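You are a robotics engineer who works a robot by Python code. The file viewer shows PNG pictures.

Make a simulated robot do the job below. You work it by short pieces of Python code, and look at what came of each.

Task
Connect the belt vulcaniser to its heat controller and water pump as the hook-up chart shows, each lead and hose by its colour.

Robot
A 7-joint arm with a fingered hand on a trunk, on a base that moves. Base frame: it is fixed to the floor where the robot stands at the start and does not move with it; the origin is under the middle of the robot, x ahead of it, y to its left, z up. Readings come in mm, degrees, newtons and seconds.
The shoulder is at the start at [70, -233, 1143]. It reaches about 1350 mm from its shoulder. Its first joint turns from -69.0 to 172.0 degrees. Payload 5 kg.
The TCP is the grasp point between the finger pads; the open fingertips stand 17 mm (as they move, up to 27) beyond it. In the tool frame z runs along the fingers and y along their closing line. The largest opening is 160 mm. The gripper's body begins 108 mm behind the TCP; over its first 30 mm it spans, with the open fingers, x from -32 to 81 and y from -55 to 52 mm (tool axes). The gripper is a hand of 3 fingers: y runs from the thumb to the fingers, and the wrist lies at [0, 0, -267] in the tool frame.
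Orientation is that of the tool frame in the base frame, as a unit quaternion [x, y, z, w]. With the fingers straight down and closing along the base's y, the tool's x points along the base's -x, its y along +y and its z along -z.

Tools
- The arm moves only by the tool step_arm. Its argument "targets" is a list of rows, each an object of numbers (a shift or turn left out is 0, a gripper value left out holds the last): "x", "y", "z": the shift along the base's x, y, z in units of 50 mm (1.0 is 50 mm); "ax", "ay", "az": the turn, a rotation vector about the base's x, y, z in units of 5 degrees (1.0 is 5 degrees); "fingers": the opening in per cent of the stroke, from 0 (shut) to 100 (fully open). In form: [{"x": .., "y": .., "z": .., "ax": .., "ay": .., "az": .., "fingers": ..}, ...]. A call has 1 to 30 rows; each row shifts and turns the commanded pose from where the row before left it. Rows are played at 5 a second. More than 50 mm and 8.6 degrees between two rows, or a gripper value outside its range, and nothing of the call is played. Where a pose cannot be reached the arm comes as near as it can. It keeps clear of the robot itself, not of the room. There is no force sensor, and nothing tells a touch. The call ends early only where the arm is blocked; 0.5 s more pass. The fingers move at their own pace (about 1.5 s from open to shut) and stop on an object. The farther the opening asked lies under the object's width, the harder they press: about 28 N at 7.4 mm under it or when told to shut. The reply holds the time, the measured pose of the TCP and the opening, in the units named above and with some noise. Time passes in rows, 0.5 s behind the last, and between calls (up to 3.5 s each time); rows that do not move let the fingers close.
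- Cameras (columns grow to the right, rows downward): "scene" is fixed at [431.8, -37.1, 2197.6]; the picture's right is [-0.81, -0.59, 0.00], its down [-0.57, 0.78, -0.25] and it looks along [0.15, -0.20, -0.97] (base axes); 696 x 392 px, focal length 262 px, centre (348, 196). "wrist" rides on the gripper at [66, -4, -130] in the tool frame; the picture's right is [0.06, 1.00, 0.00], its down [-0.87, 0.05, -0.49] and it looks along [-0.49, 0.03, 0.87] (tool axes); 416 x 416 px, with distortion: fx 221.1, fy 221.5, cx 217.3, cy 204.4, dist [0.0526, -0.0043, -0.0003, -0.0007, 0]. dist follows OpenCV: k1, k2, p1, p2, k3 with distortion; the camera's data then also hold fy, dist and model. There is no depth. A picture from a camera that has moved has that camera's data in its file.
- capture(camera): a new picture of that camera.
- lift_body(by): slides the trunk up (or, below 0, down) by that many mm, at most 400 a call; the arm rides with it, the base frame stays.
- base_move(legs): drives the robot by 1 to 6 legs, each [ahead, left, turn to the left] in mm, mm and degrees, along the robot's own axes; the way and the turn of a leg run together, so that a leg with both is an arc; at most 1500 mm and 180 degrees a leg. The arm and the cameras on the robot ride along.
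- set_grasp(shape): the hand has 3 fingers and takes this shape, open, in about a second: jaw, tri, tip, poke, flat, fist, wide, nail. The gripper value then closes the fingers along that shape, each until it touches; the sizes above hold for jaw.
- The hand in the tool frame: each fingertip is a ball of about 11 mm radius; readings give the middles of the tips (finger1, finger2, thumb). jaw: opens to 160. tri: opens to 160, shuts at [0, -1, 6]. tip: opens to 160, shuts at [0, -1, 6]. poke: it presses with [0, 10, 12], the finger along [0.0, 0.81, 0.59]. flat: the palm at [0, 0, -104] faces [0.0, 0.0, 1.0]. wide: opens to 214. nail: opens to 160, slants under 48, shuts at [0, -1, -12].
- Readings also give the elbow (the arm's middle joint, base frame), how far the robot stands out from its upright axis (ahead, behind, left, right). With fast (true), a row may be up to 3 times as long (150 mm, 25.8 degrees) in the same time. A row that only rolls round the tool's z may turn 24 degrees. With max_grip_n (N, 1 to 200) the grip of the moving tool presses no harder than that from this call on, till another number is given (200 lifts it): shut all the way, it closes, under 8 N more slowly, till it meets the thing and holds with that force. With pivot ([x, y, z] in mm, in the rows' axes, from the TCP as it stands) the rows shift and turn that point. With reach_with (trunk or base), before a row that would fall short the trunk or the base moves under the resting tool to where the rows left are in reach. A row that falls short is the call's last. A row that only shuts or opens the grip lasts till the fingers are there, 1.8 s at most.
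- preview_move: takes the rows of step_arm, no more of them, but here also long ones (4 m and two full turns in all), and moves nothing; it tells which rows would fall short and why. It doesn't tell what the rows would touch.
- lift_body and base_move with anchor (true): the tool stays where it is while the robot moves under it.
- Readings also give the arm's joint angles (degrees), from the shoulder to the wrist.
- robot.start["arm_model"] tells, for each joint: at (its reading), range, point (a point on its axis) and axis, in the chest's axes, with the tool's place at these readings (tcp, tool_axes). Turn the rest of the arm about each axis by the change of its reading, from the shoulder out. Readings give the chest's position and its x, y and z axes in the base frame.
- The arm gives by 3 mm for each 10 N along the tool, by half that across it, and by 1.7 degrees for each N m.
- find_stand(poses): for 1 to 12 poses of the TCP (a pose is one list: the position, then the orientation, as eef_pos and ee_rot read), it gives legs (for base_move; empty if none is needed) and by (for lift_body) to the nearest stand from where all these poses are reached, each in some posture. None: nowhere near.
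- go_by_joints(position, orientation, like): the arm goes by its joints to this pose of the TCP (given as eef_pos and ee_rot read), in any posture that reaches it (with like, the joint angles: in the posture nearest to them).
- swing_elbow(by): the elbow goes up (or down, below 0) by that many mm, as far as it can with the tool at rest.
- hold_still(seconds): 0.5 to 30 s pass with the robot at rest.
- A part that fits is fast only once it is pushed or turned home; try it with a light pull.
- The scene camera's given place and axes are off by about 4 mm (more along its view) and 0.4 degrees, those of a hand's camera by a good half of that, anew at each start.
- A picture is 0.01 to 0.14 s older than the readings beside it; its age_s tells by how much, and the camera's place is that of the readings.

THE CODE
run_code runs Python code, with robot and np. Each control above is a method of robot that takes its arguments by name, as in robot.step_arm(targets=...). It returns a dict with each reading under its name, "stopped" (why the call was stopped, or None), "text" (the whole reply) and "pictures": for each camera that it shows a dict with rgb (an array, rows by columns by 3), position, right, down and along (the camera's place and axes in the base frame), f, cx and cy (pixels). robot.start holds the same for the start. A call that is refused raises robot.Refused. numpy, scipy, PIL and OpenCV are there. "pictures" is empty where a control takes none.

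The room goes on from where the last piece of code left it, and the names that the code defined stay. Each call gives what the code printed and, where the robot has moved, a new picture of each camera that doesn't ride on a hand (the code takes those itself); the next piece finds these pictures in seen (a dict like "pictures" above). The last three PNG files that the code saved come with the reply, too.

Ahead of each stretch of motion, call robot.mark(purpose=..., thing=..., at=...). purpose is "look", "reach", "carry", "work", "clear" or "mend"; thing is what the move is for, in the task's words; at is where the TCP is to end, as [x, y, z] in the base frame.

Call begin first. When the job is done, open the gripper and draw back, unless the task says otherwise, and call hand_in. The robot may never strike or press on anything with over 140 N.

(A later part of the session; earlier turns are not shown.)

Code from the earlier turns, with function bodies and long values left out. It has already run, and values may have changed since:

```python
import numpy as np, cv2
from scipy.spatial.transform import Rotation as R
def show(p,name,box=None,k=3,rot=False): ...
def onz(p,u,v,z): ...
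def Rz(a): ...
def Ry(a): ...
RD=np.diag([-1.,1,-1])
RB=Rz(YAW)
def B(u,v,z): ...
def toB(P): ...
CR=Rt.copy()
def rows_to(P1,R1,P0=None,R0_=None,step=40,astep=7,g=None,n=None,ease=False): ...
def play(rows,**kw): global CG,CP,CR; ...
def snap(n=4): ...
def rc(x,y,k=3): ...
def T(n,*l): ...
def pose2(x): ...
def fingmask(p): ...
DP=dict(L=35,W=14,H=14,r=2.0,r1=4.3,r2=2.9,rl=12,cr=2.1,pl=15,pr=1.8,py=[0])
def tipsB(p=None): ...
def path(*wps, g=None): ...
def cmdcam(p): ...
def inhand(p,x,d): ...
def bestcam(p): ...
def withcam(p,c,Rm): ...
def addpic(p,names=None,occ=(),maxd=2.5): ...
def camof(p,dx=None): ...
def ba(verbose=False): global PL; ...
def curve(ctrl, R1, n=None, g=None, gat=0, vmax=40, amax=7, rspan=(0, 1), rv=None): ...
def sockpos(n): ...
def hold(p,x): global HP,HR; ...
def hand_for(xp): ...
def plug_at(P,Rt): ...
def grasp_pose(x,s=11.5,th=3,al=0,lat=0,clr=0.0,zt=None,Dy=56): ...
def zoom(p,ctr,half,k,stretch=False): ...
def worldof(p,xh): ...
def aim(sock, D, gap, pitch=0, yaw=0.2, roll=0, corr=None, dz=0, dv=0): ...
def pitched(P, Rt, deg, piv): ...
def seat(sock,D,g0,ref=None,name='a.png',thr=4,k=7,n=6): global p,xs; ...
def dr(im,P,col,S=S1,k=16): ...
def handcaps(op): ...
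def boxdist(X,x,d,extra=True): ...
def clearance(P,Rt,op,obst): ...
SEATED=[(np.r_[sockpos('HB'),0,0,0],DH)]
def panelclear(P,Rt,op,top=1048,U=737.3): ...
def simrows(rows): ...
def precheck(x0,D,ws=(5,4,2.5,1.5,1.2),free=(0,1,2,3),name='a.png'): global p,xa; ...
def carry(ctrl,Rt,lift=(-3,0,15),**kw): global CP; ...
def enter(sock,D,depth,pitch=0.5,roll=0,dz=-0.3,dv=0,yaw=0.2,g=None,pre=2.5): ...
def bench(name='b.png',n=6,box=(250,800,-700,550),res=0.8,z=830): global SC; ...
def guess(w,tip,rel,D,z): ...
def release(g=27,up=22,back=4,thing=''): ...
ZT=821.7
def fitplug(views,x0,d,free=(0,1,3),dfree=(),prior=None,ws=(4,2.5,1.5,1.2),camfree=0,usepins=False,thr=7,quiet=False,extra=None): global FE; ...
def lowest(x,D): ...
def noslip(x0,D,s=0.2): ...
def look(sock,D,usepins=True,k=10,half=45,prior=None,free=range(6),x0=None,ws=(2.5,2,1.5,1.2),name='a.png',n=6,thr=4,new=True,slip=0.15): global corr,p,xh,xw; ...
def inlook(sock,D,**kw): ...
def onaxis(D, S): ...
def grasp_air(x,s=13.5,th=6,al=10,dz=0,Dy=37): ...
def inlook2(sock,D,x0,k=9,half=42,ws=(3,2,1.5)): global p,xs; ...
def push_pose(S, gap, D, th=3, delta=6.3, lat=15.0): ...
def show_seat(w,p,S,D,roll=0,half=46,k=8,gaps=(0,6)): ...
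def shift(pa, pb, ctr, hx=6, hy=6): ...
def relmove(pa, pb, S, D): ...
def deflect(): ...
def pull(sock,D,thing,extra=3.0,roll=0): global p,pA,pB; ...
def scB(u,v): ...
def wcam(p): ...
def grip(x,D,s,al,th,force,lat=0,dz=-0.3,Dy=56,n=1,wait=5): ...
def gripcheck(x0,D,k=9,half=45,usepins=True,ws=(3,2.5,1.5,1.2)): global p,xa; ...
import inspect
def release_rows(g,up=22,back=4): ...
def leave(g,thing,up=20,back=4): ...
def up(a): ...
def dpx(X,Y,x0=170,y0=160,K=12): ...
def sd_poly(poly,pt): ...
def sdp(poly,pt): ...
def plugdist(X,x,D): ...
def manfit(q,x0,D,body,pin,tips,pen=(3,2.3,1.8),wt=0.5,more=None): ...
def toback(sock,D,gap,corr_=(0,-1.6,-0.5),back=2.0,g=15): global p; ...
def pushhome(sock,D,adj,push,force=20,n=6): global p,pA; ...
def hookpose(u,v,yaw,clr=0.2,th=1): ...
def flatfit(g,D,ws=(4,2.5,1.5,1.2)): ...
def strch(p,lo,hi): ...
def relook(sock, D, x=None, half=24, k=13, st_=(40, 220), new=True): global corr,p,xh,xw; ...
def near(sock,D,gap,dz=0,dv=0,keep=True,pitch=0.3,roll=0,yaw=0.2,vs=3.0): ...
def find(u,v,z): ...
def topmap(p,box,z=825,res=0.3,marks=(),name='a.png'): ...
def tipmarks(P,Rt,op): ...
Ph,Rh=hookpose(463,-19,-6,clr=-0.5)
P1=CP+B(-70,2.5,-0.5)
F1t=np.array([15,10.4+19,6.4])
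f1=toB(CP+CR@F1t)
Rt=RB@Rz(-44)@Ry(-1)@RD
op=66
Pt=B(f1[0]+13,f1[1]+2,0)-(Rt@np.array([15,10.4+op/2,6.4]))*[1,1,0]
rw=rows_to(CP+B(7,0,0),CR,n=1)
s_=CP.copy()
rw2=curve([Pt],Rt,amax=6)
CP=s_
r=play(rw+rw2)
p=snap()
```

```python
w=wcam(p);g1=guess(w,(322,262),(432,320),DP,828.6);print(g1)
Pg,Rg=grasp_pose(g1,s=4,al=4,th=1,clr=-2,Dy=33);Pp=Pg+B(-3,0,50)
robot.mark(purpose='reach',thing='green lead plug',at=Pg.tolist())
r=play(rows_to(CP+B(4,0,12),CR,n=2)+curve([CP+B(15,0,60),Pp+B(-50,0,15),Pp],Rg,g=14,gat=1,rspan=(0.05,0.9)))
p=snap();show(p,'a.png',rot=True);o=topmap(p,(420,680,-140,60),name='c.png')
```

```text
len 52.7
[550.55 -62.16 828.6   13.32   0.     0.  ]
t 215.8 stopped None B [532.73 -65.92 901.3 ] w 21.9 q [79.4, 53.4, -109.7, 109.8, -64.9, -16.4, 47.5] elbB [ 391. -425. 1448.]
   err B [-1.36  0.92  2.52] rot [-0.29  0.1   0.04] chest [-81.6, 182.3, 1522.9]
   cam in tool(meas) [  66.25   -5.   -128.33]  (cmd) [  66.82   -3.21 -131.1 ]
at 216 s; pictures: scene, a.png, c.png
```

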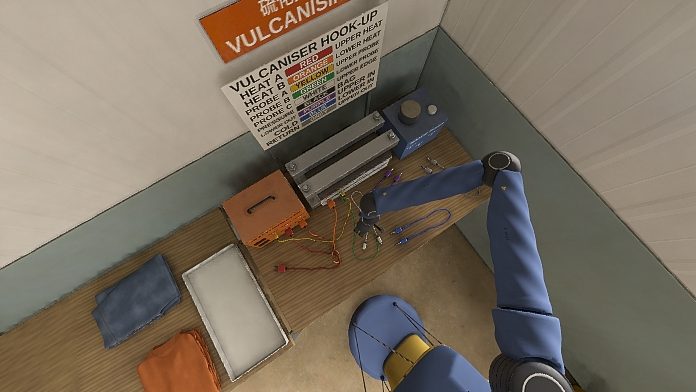

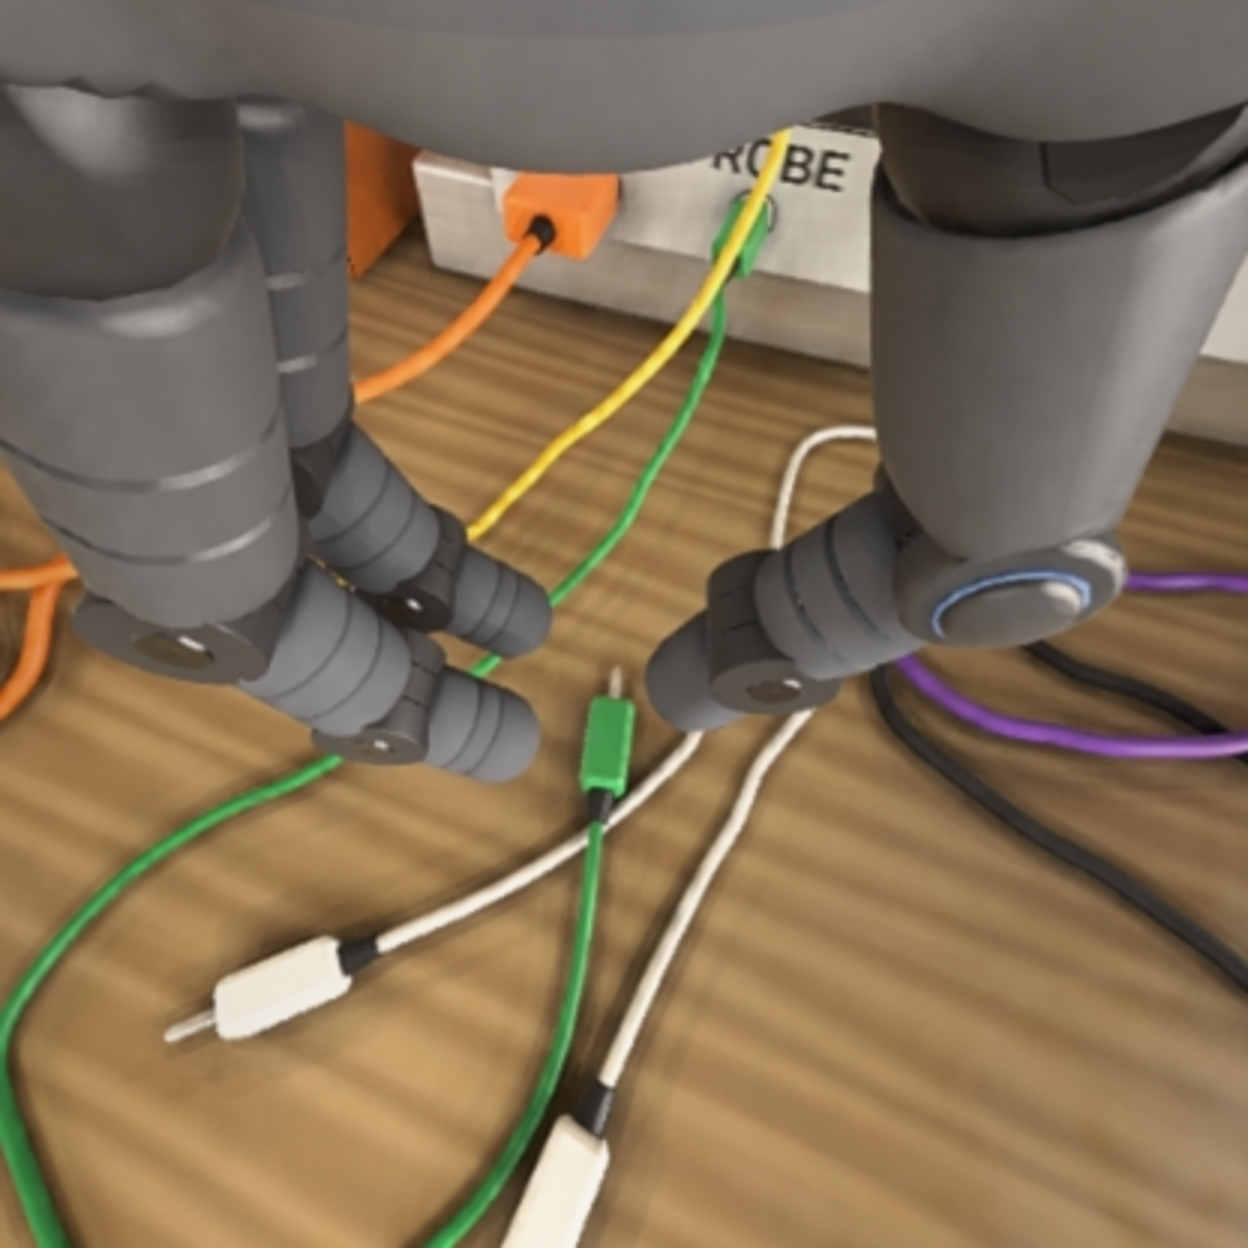

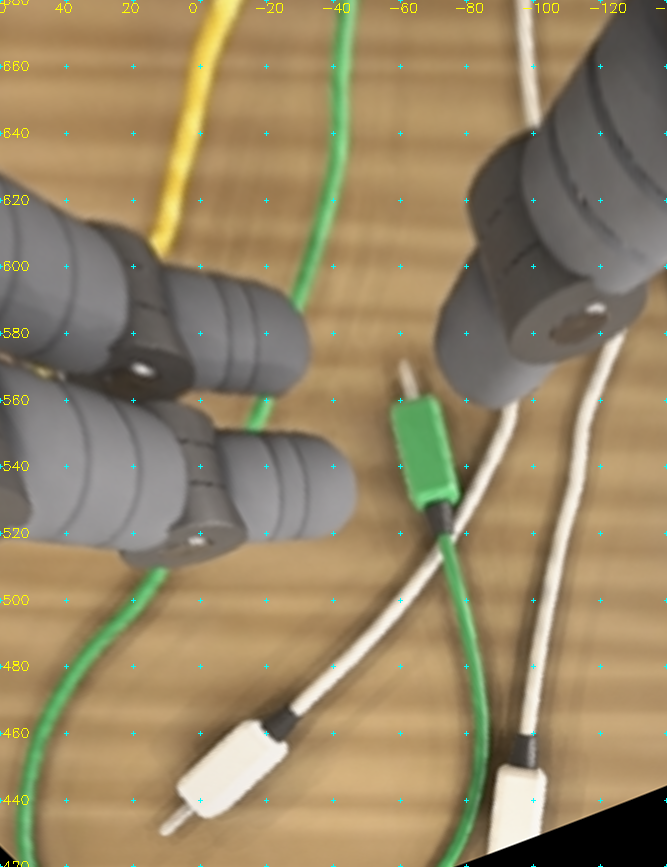

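```python
w=wcam(p);g1=guess(w,(617,668),(597,820),DP,829)
x_,d=fitplug([w],g1,DP,free=(0,1,3,4),ws=(4,2.5,1.5,1.2),usepins=True)
xa=x_-np.r_[toB(w['position']-cmdcam(p)['position'])*[1,1,0],0,0,0];xa[4]=0
Pg,Rg=grasp_pose(xa,s=3.0,al=4,th=1,clr=5.2,Dy=33);l_=pose2(xa)[1][:,1];f_=pose2(xa)[1][:,0]
r=play(curve([Pg+B(0,0,20),Pg],Rg,vmax=18,rspan=(0,.6))+rows_to(Pg+l_*20+f_*2,Rg,P0=Pg,R0=Rg,n=4))
p=snap();show(p,'a.png',rot=True)
```

```text
len 51.7
fit [556.39 -64.73 829.    13.21   1.08   0.  ] {} rms 0.24 n 148 sd [0.29 0.12 0.32 1.91]
Traceback (most recent call last):
  File "code157", line 6, in <module>
    r=play(curve([Pg+B(0,0,20),Pg],Rg,vmax=18,rspan=(0,.6))+rows_to(Pg+l_*20+f_*2,Rg,P0=Pg,R0=Rg,n=4))
                                                            ~~~~~~~^^^^^^^^^^^^^^^^^^^^^^^^^^^^^^^^^^
TypeError: rows_to() got an unexpected keyword argument 'R0'. Did you mean 'R1'?
at 216 s; pictures: none, as the robot has not moved
```

```python
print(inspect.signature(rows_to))
dd=(l_*20+f_*2)/4/50
r=play(curve([Pg+B(0,0,20),Pg],Rg,vmax=18,rspan=(0,.6))+[dict(x=float(dd[0]),y=float(dd[1]))]*4)
p=snap();show(p,'a.png',rot=True)
```

```text
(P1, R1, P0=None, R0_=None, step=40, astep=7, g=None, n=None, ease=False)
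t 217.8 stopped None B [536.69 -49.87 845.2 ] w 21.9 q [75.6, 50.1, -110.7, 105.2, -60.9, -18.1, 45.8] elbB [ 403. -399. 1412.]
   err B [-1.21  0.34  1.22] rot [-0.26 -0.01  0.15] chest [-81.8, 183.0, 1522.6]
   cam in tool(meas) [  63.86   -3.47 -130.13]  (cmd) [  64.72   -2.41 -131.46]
at 218 s; pictures: scene, a.png
```

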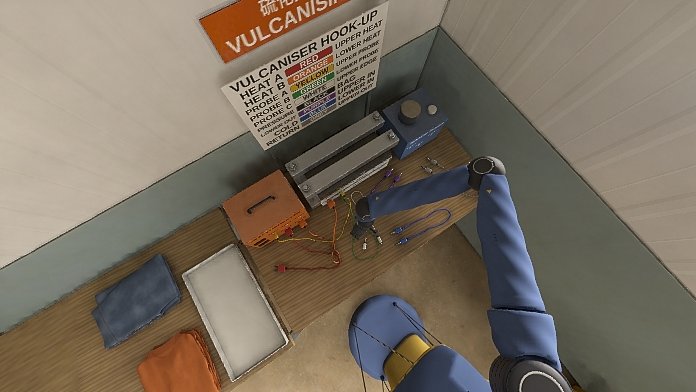

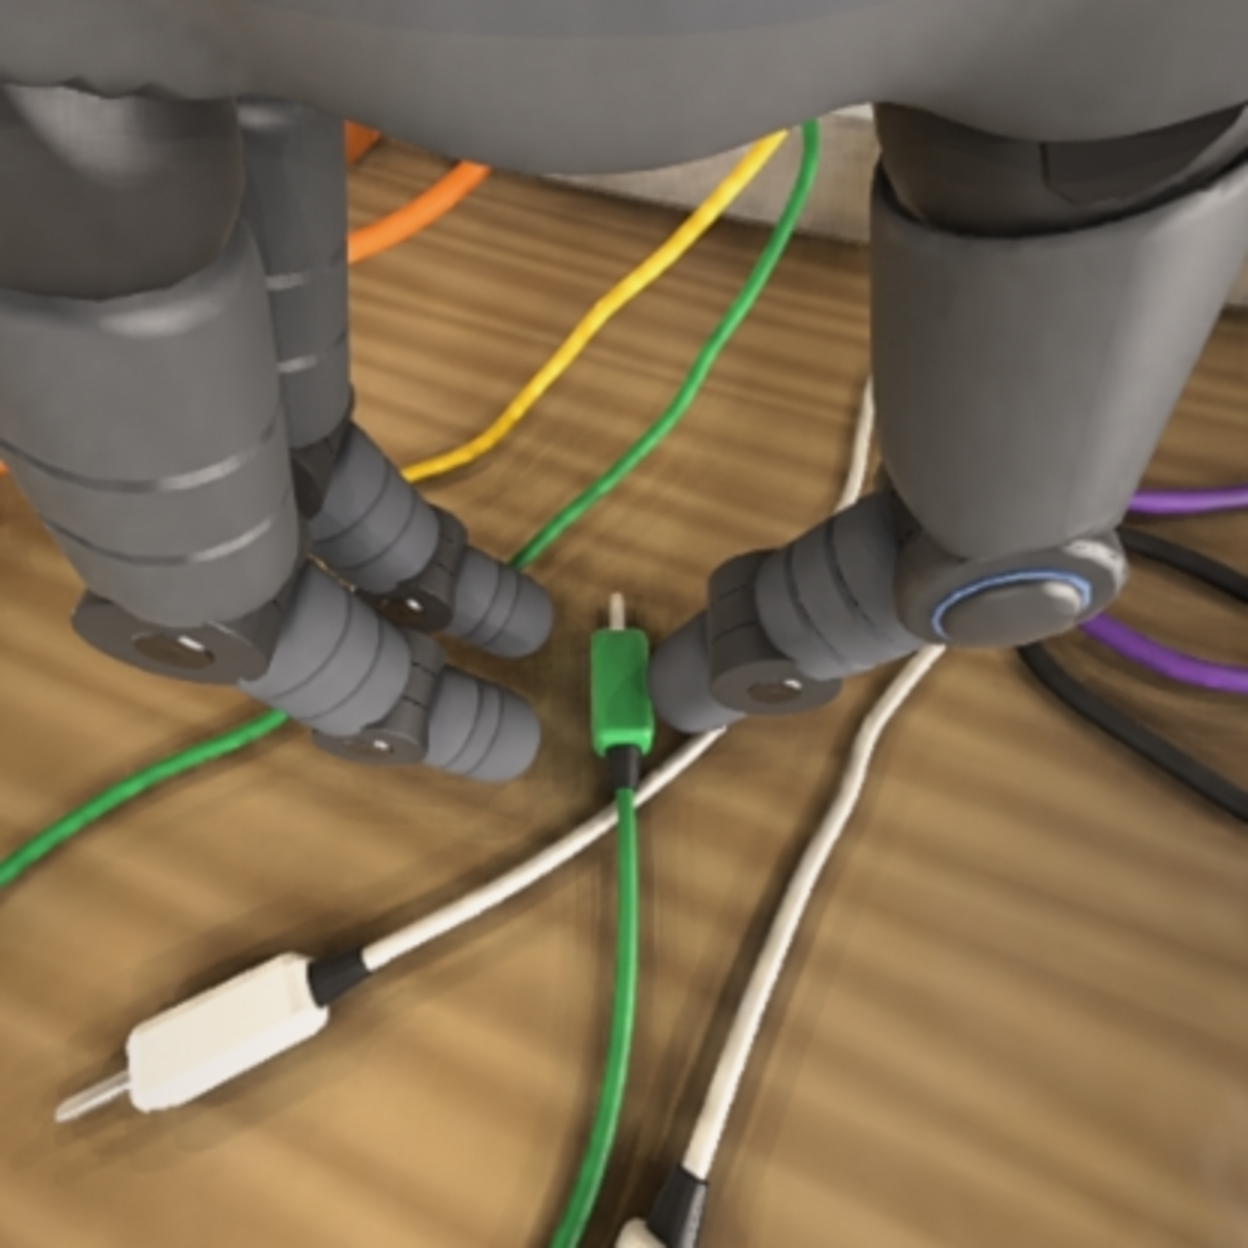

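```python
w=wcam(p);g1=guess(w,(617,595),(624,790),DP,829)
x_,d=fitplug([w],g1,DP,free=(0,1,3,4),ws=(4,2.5,1.5,1.2),usepins=True)
t_,Rm_=pose2(x_)
for pt in ((650,785),(690,755),(720,730),(848,505)): print(((onz(w,*rc(*pt),824)-t_)@Rm_).round(1))
tp=np.array(p['r']['fingertips'])@p['R'].T+p['pos'];print(((tp-t_)@Rm_).round(1))
xa=x_-np.r_[toB(w['position']-cmdcam(p)['position'])*[1,1,0],0,0,0];xa[4]=0
Pg,Rg=grasp_pose(xa,s=4.0,al=4,th=1,clr=-2,Dy=33,lat=2.0);print(toB(Pg-CP),np.degrees(R.from_matrix(Rg@CR.T).magnitude()))
```

```text
len 52.2
fit [554.82 -49.53 829.    22.07   1.48   0.  ] {} rms 0.18 n 162 sd [0.17 0.09 0.23 0.99]
[-36.4  -6.2  -4.1]
[-29.3 -16.2  -4.2]
[-23.1 -24.   -4.4]
[ 47.  -69.8  -6.2]
[[-29.7  28.4  11. ]
 [ -0.1  26.7  10.2]
 [-18.9 -16.7  12. ]]
[-0.61 -6.04 -7.2 ] 8.85591912690934
at 218 s; pictures: none, as the robot has not moved
```

```python
P1,R1=grasp_pose(xa,s=0.5,al=4,th=1,clr=-1.6,Dy=33,lat=3.4);P2,R2=grasp_pose(xa,s=4.0,al=4,th=1,clr=-2.0,Dy=33,lat=1.2)
r=play(path((P1,R1,3),(P2,R2,2)))
precheck(xa,DP)
```

```text
t 219.3 stopped None B [537.86 -55.2  839.6 ] w 22.1 q [75.6, 50.3, -111.5, 104.7, -59.8, -17.8, 36.2] elbB [ 405. -404. 1416.]
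   err B [0.27 1.79 2.82] rot [-0.16  0.15 -0.11] chest [-82.3, 183.3, 1522.6]
   cam in tool(meas) [  67.84   -2.09 -129.85]  (cmd) [  66.3    -0.28 -132.89]
fit [555.15 -51.13 827.69  24.12   0.     0.  ] {} rms 0.21 n 148 sd [0.31 0.18 0.62 0.28]
   tips in plug frame [[-33.9, 22.1, 3.2], [-4.3, 23.8, 3.2], [-18.2, -19.6, 5.4]]
at 219 s; pictures: scene, a.png
```

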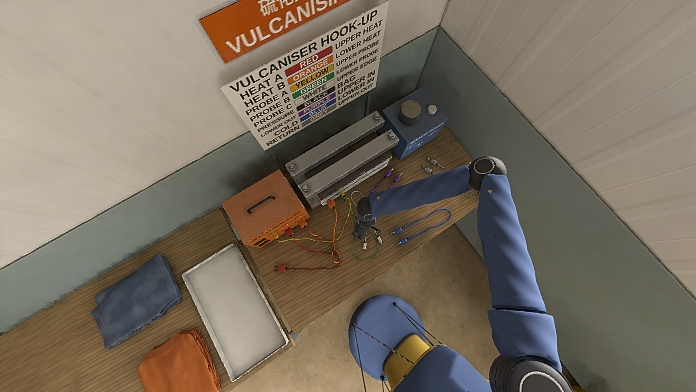

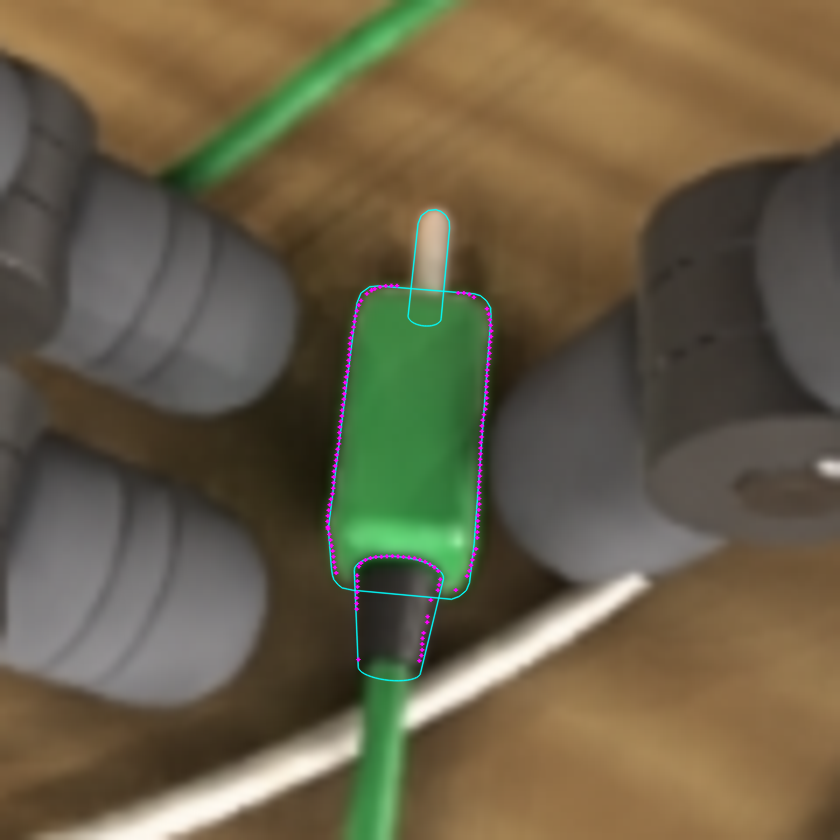

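```python
grip(xa,DP,s=3.8,al=4,th=1,force=9,dz=-0.4,Dy=33,wait=4,lat=1.2)
gripcheck(xa,DP)
```

```text
adjust [ 0.99 -0.82 -0.4 ] 2.1
t 221.0 stopped None B [538.07 -58.01 839.3 ] w 7.9 q [75.7, 50.6, -111.6, 104.8, -59.4, -18.0, 33.8] elbB [ 402. -404. 1414.]
   err B [-0.5  -0.2   2.92] rot [-0.14 -0.23  0.02] chest [-82.9, 181.3, 1522.7]
[[15.3, 12.4, 5.8], [-14.7, 14.4, 5.7], [-1.0, -16.5, 5.1]]
   cam in tool(meas) [  65.55   -4.11 -130.1 ]  (cmd) [  66.32   -3.55 -132.89]
fit [557.47 -50.94 826.38  21.16   0.42  -2.76] {} rms 0.14 n 118 sd [0.18 0.13 0.4  0.26 0.72 1.19]
   tips in plug frame [[-36.7, 10.7, 4.7], [-7.1, 16.3, 5.4], [-17.0, -16.1, 4.3]]
at 221 s; pictures: scene, a.png
```

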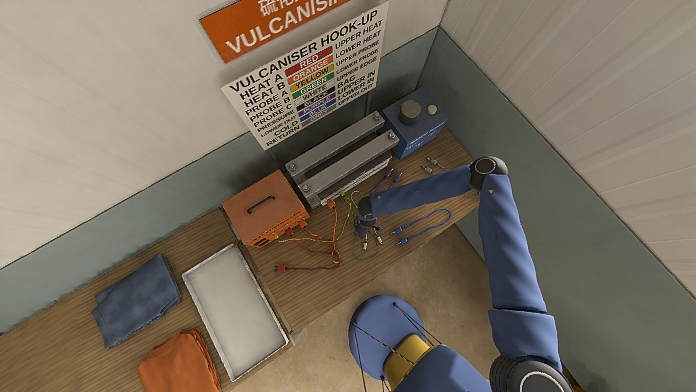

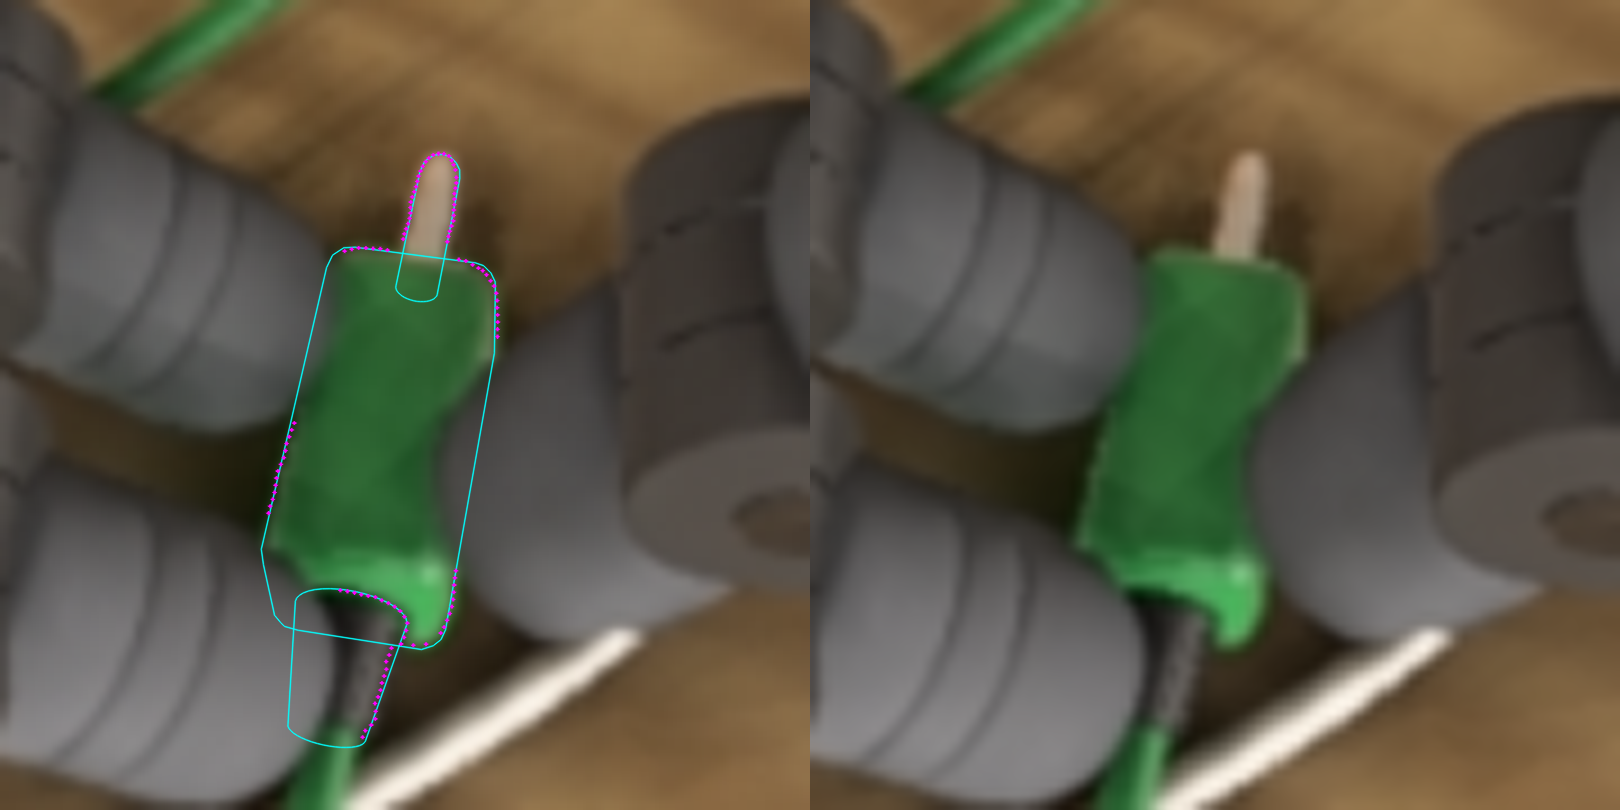

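```python
Pt,Rt=aim('PB',DP,7,pitch=0.0,dz=0.5,dv=-1.4)
print(toB(Pt),clearance(Pt+B(14,0,0),Rt,10,SEATED))
rw=carry([CP+B(-25,5,170),Pt+B(-150,-60,25),Pt+B(-50,0,0),Pt],Rt,vmax=38,lift=(0,0,15))
print(len(rw))
robot.mark(purpose='carry',thing='green lead plug to PROBE B',at=Pt.tolist())
r=play(rw,max_grip_n=7.5);print(r['fingertips'])
look('PB',DP)
show(p,'c.png',rot=True)
```

```text
[696.07 255.36 950.52] [59.8, 182.0, 252.8, 55.7, 27.4, 233.3]
18
t 225.2 stopped None B [695.02 256.2  953.7 ] w 0.1 q [82.4, 20.5, -102.8, 78.5, -70.7, -3.6, 61.8] elbB [ 519. -128. 1440.]
   err B [-1.05  0.85  3.18] rot [-0.04  0.32 -0.  ] chest [-80.4, 184.2, 1521.9]
[[15.4, 6.5, 5.3], [-15.3, 6.8, 5.6], [0.3, -7.3, 3.2]]
   cam in tool(meas) [  65.77   -2.66 -129.76]  (cmd) [  65.94   -1.52 -133.27]
fit [715.16 259.24 944.52 -23.68   1.65  13.87] {} rms 0.08 n 15 sd [ 18.39  13.2   54.66  89.59 161.21 187.52]
   tips in plug frame [[-32.5, -12.5, 4.8], [-6.3, 2.9, 0.5], [-12.4, -16.3, 6.9]]
   moved in hand [ -0.95   3.74   4.15 -23.88   1.65  13.87] tip [-2.1  -1.77  4.54]
   holes seen [] [0. 0. 0. 0. 0. 0.]
   world plug [714.61 260.75 947.44 -23.69   1.38  13.76] tip-sock [-9.65 -1.66  7.9 ] face-sock [-22.1    3.8    7.57]
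at 225 s; pictures: scene, a.png, c.png
```

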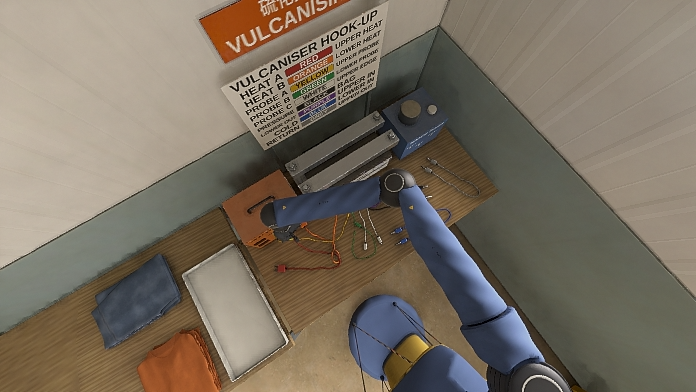

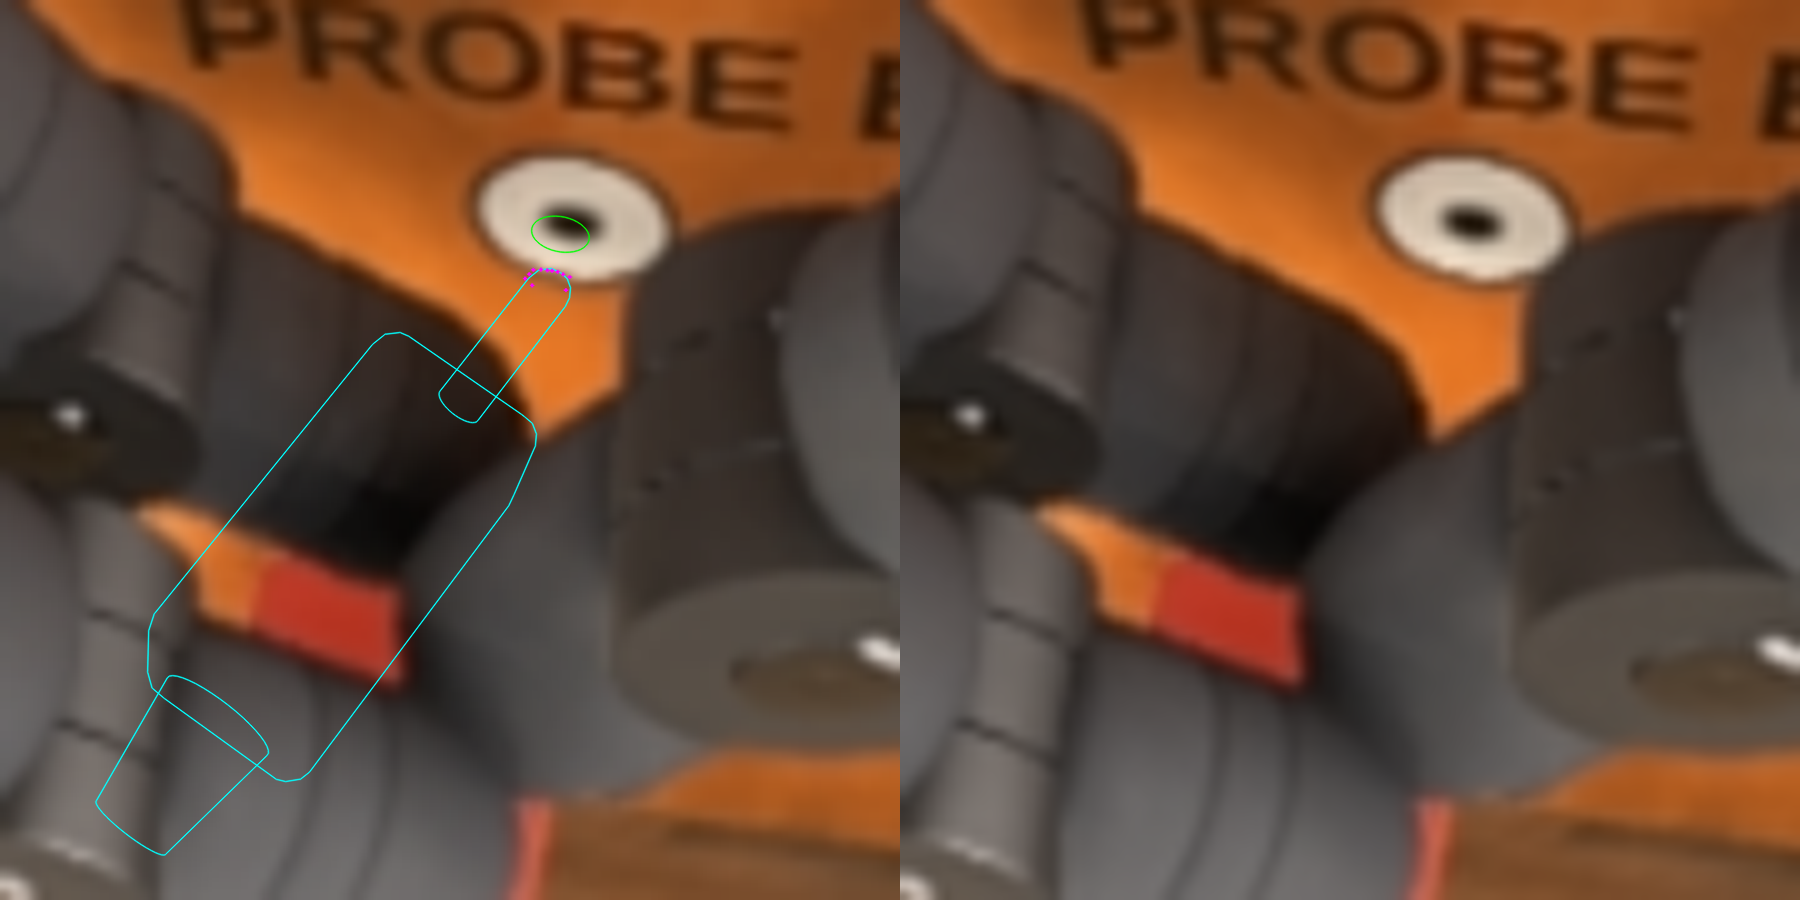

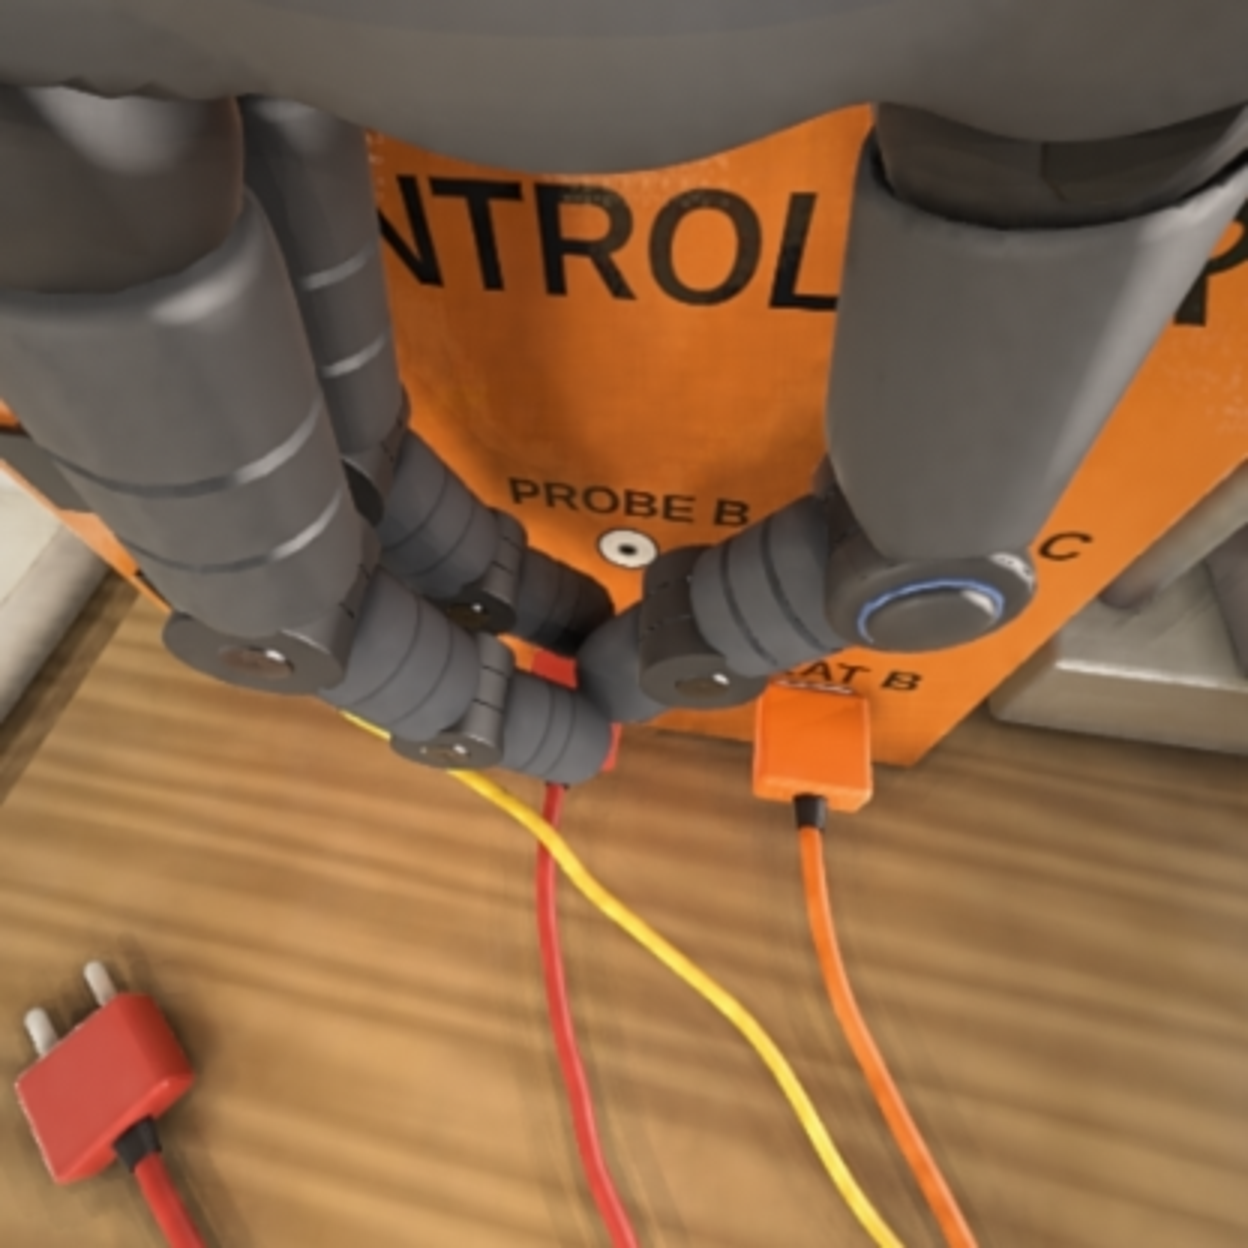

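```python
bench(box=(300,800,-250,250),res=0.5,n=10)
```

```text
at 225 s; pictures: b.png
```

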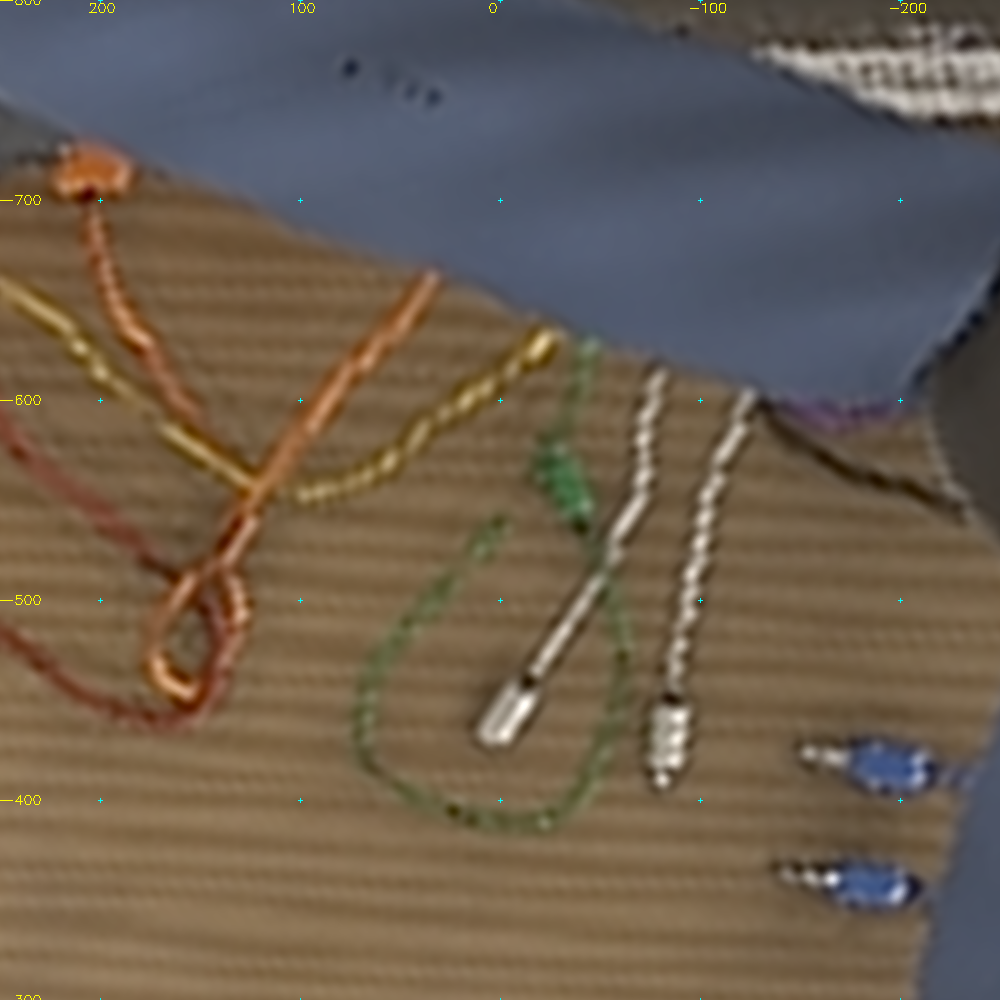

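```python
g1=np.array([572,-35,828.6,25,0,0.]);Pg,Rg=grasp_pose(g1,s=3,al=2,th=1,clr=-2,Dy=33);Pp=Pg+B(-5,0,50)
robot.mark(purpose='mend',thing='green lead plug that slipped out',at=Pg.tolist())
r=play(curve([CP+B(-70,-10,10),Pp+B(-10,70,75),Pp],Rg,g=14,gat=0,vmax=45))
p=snap();show(p,'a.png',rot=True);o=topmap(p,(420,680,-140,60),name='c.png')
```

```text
t 227.7 stopped None B [550.8  -41.41 886.8 ] w 22.6 q [79.7, 50.3, -111.1, 106.7, -62.8, -15.1, 37.8] elbB [ 408. -403. 1441.]
   err B [-0.32  1.29  0.03] rot [ 0.31  0.1  -0.01] chest [-81.6, 182.7, 1523.2]
   cam in tool(meas) [  66.91   -4.62 -129.57]  (cmd) [  66.72   -4.03 -129.51]
at 228 s; pictures: scene, a.png, c.png
```

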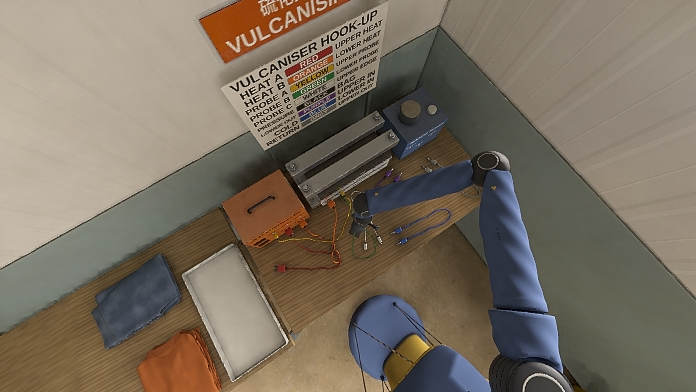

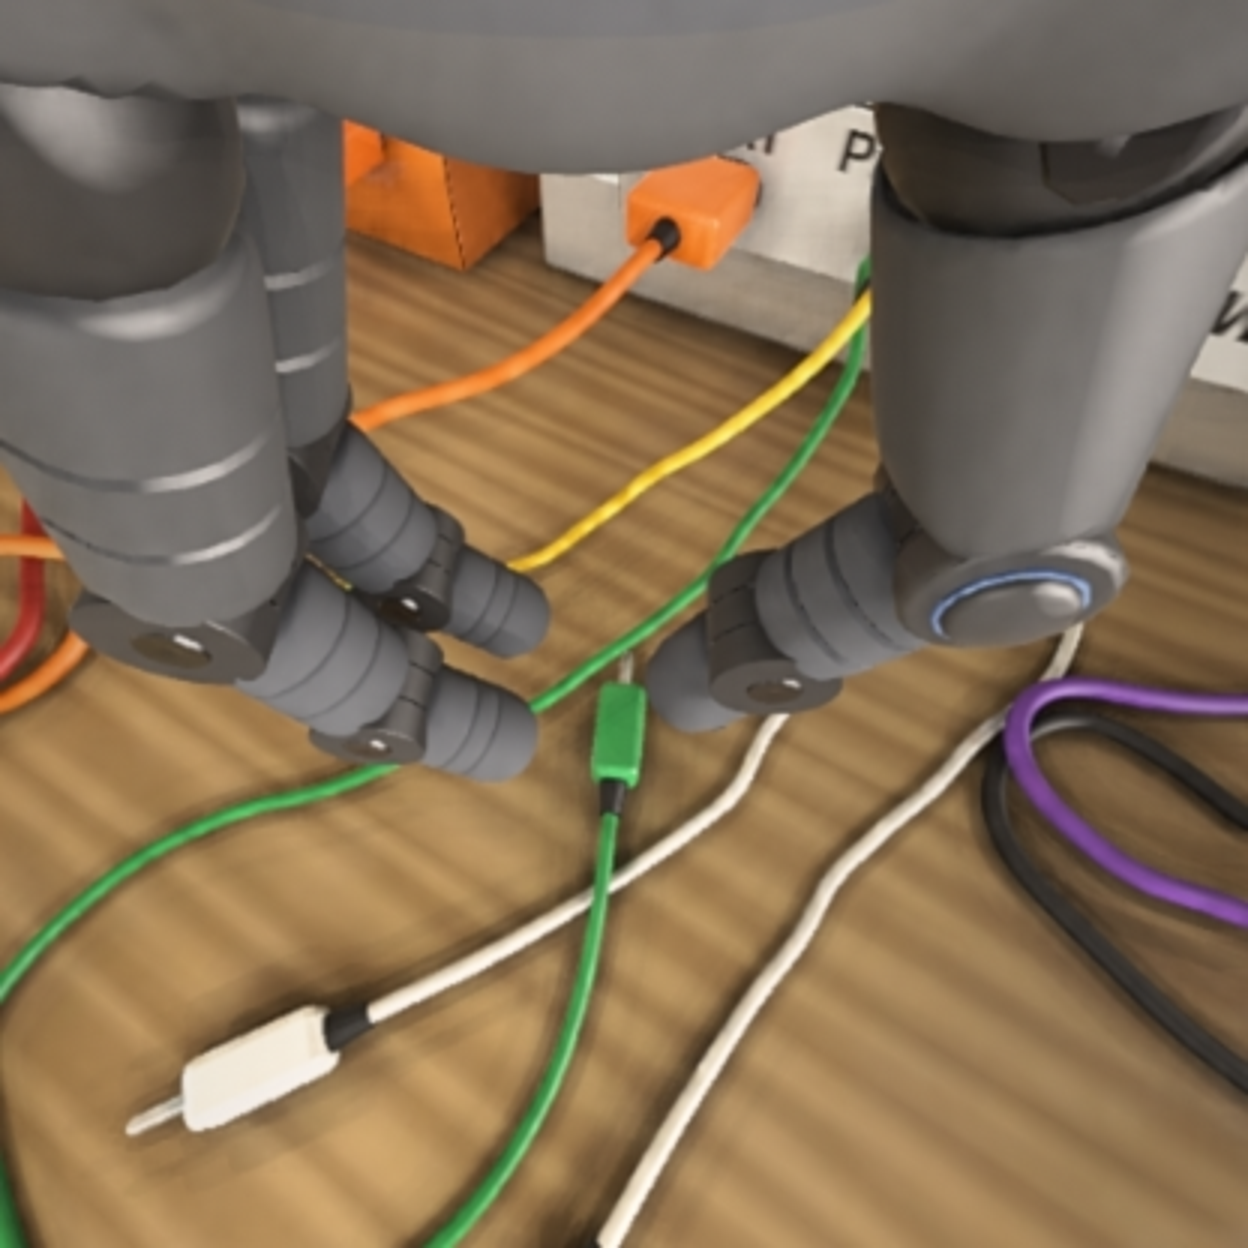

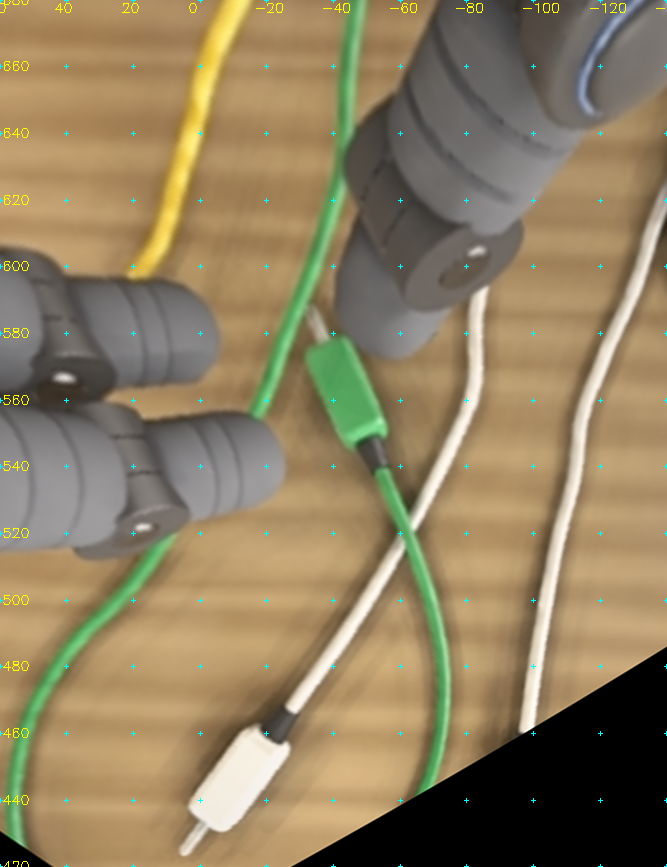

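```python
w=wcam(p);g1=guess(w,(627,653),(609,813),DP,828.6)
x_,d=fitplug([w],g1,DP,free=(0,1,3),ws=(4,2.5,1.5,1.2),usepins=True)
xa=x_-np.r_[toB(w['position']-cmdcam(p)['position'])*[1,1,0],0,0,0]
Pg,Rg=grasp_pose(xa,s=2.6,al=2,th=1,clr=-2.2,Dy=33);Rp_=pose2(xa)[1];f_=Rp_[:,0]
def rolled(P,Rt,deg,op,axis):
    piv=P+Rt@np.array([0,10.4+op/2,6.4]);Q=R.from_rotvec(axis*deg,degrees=True).as_matrix();return piv+Q@(P-piv),Q@Rt
Pr,Rr=rolled(Pg+B(0,0,1.2),Rg,-7.5,22,f_)
print([toB(m[0]).round(1) for m in tipmarks(Pr-f_*20,Rr,22)])
P1=Pr-f_*20
rw=curve([P1+B(0,0,22),P1],Rr,vmax=18,rspan=(0,.6))+rows_to(Pr+f_*1.5,Rr,P1,Rr,n=4)+rows_to(Pg,Rg,Pr+f_*1.5,Rr,n=2)
r=play(rw)
precheck(xa,DP);print(p['r']['fingertips'])
```

```text
len 51.7
fit [573.62 -39.07 828.6   23.55   0.     0.  ] {} rms 0.22 n 152 sd [0.15 0.11 0.32]
[array([516.8, -41.5, 831.2]), array([543.9, -28.5, 831.6]), array([549.1, -74.2, 838.5])]
t 230.2 stopped None B [557.39 -44.68 839.5 ] w 23.0 q [76.4, 48.5, -111.9, 102.3, -59.6, -16.5, 36.4] elbB [ 414. -387. 1414.]
   err B [-0.42  1.69  2.93] rot [-0.25 -0.02  0.06] chest [-83.3, 182.5, 1521.9]
   cam in tool(meas) [  68.1    -5.33 -129.67]  (cmd) [  67.48   -3.18 -132.72]
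fit [573.84 -41.05 828.78  24.47   0.     0.  ] {} rms 0.19 n 151 sd [0.3  0.17 0.61 0.28]
   tips in plug frame [[-31.8, 22.0, 1.1], [-2.3, 23.9, 1.6], [-16.8, -21.3, 2.6]]
[[14.7, 20.5, 6.4], [-14.8, 21.8, 6.4], [0.5, -23.1, 5.2]]
at 230 s; pictures: scene, a.png
```

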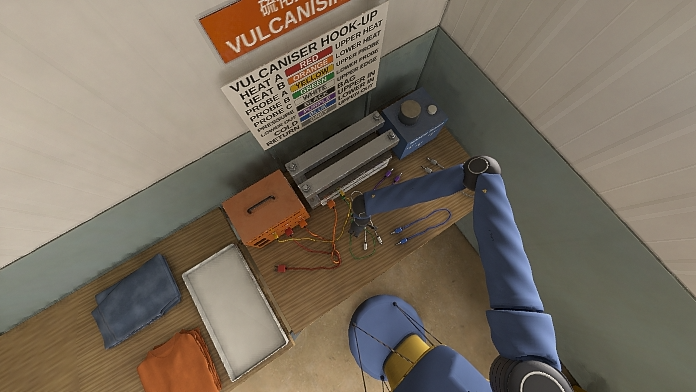

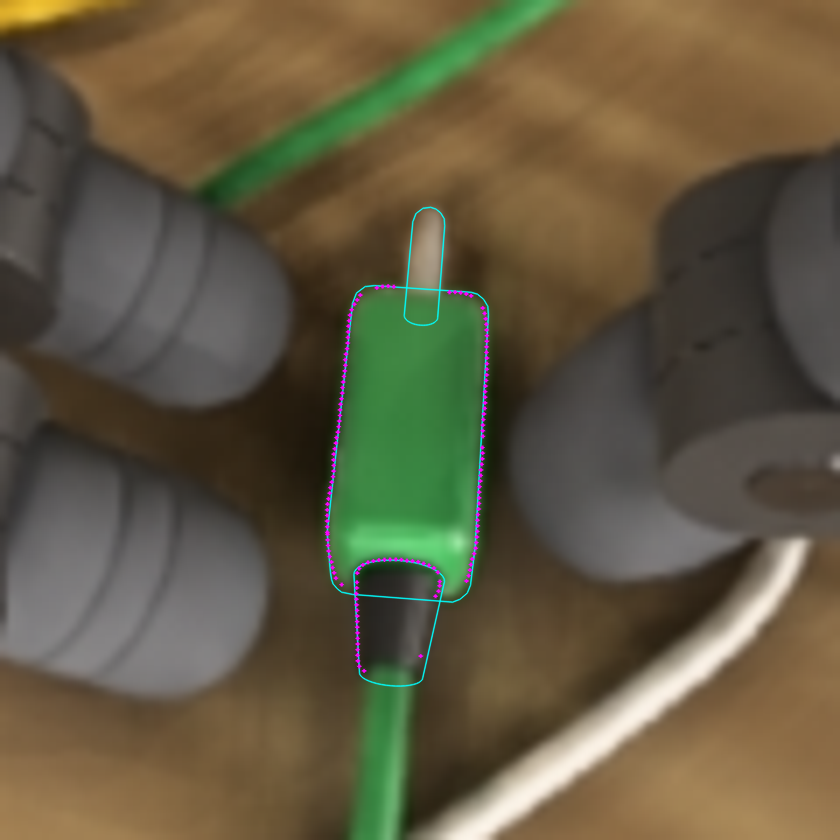

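```python
xa=flatfit(xa,DP);xa[2]=ZT+6.9-2.9;inhand(p,xa,DP)
grip(xa,DP,s=2.7,al=3,th=1,force=9,dz=-0.8,Dy=33,wait=4,lat=0.3)
gripcheck(xa,DP)
```

```text
fit [574.59 -39.47 828.6   24.42   0.     0.  ] {} rms 0.23 n 179 sd [0.11 0.08 0.22]
   tips in plug frame [[-33.2, 22.2, 4.2], [-3.7, 24.1, 4.7], [-18.2, -21.1, 5.7]]
   adjust [ 1.91 -1.42 -0.8 ] 1.9
t 231.5 stopped None B [559.25 -45.9  838.3 ] w 10.0 q [76.4, 48.7, -112.0, 102.0, -59.2, -16.2, 34.2] elbB [ 416. -389. 1416.]
   err B [-0.47  1.89  2.53] rot [-0.05 -0.18  0.03] chest [-81.9, 181.9, 1522.2]
[[15.4, 15.9, 5.2], [-15.3, 15.5, 5.7], [0.3, -15.8, 5.2]]
   cam in tool(meas) [  66.46   -4.44 -130.13]  (cmd) [  66.28   -2.29 -132.5 ]
fit [574.9  -40.78 826.96  24.71   0.77  -3.15] {} rms 0.16 n 131 sd [0.17 0.12 0.4  0.25 0.75 0.95]
   tips in plug frame [[-32.7, 14.9, 4.6], [-2.0, 16.0, 4.3], [-16.1, -16.0, 3.0]]
at 232 s; pictures: scene, a.png
```

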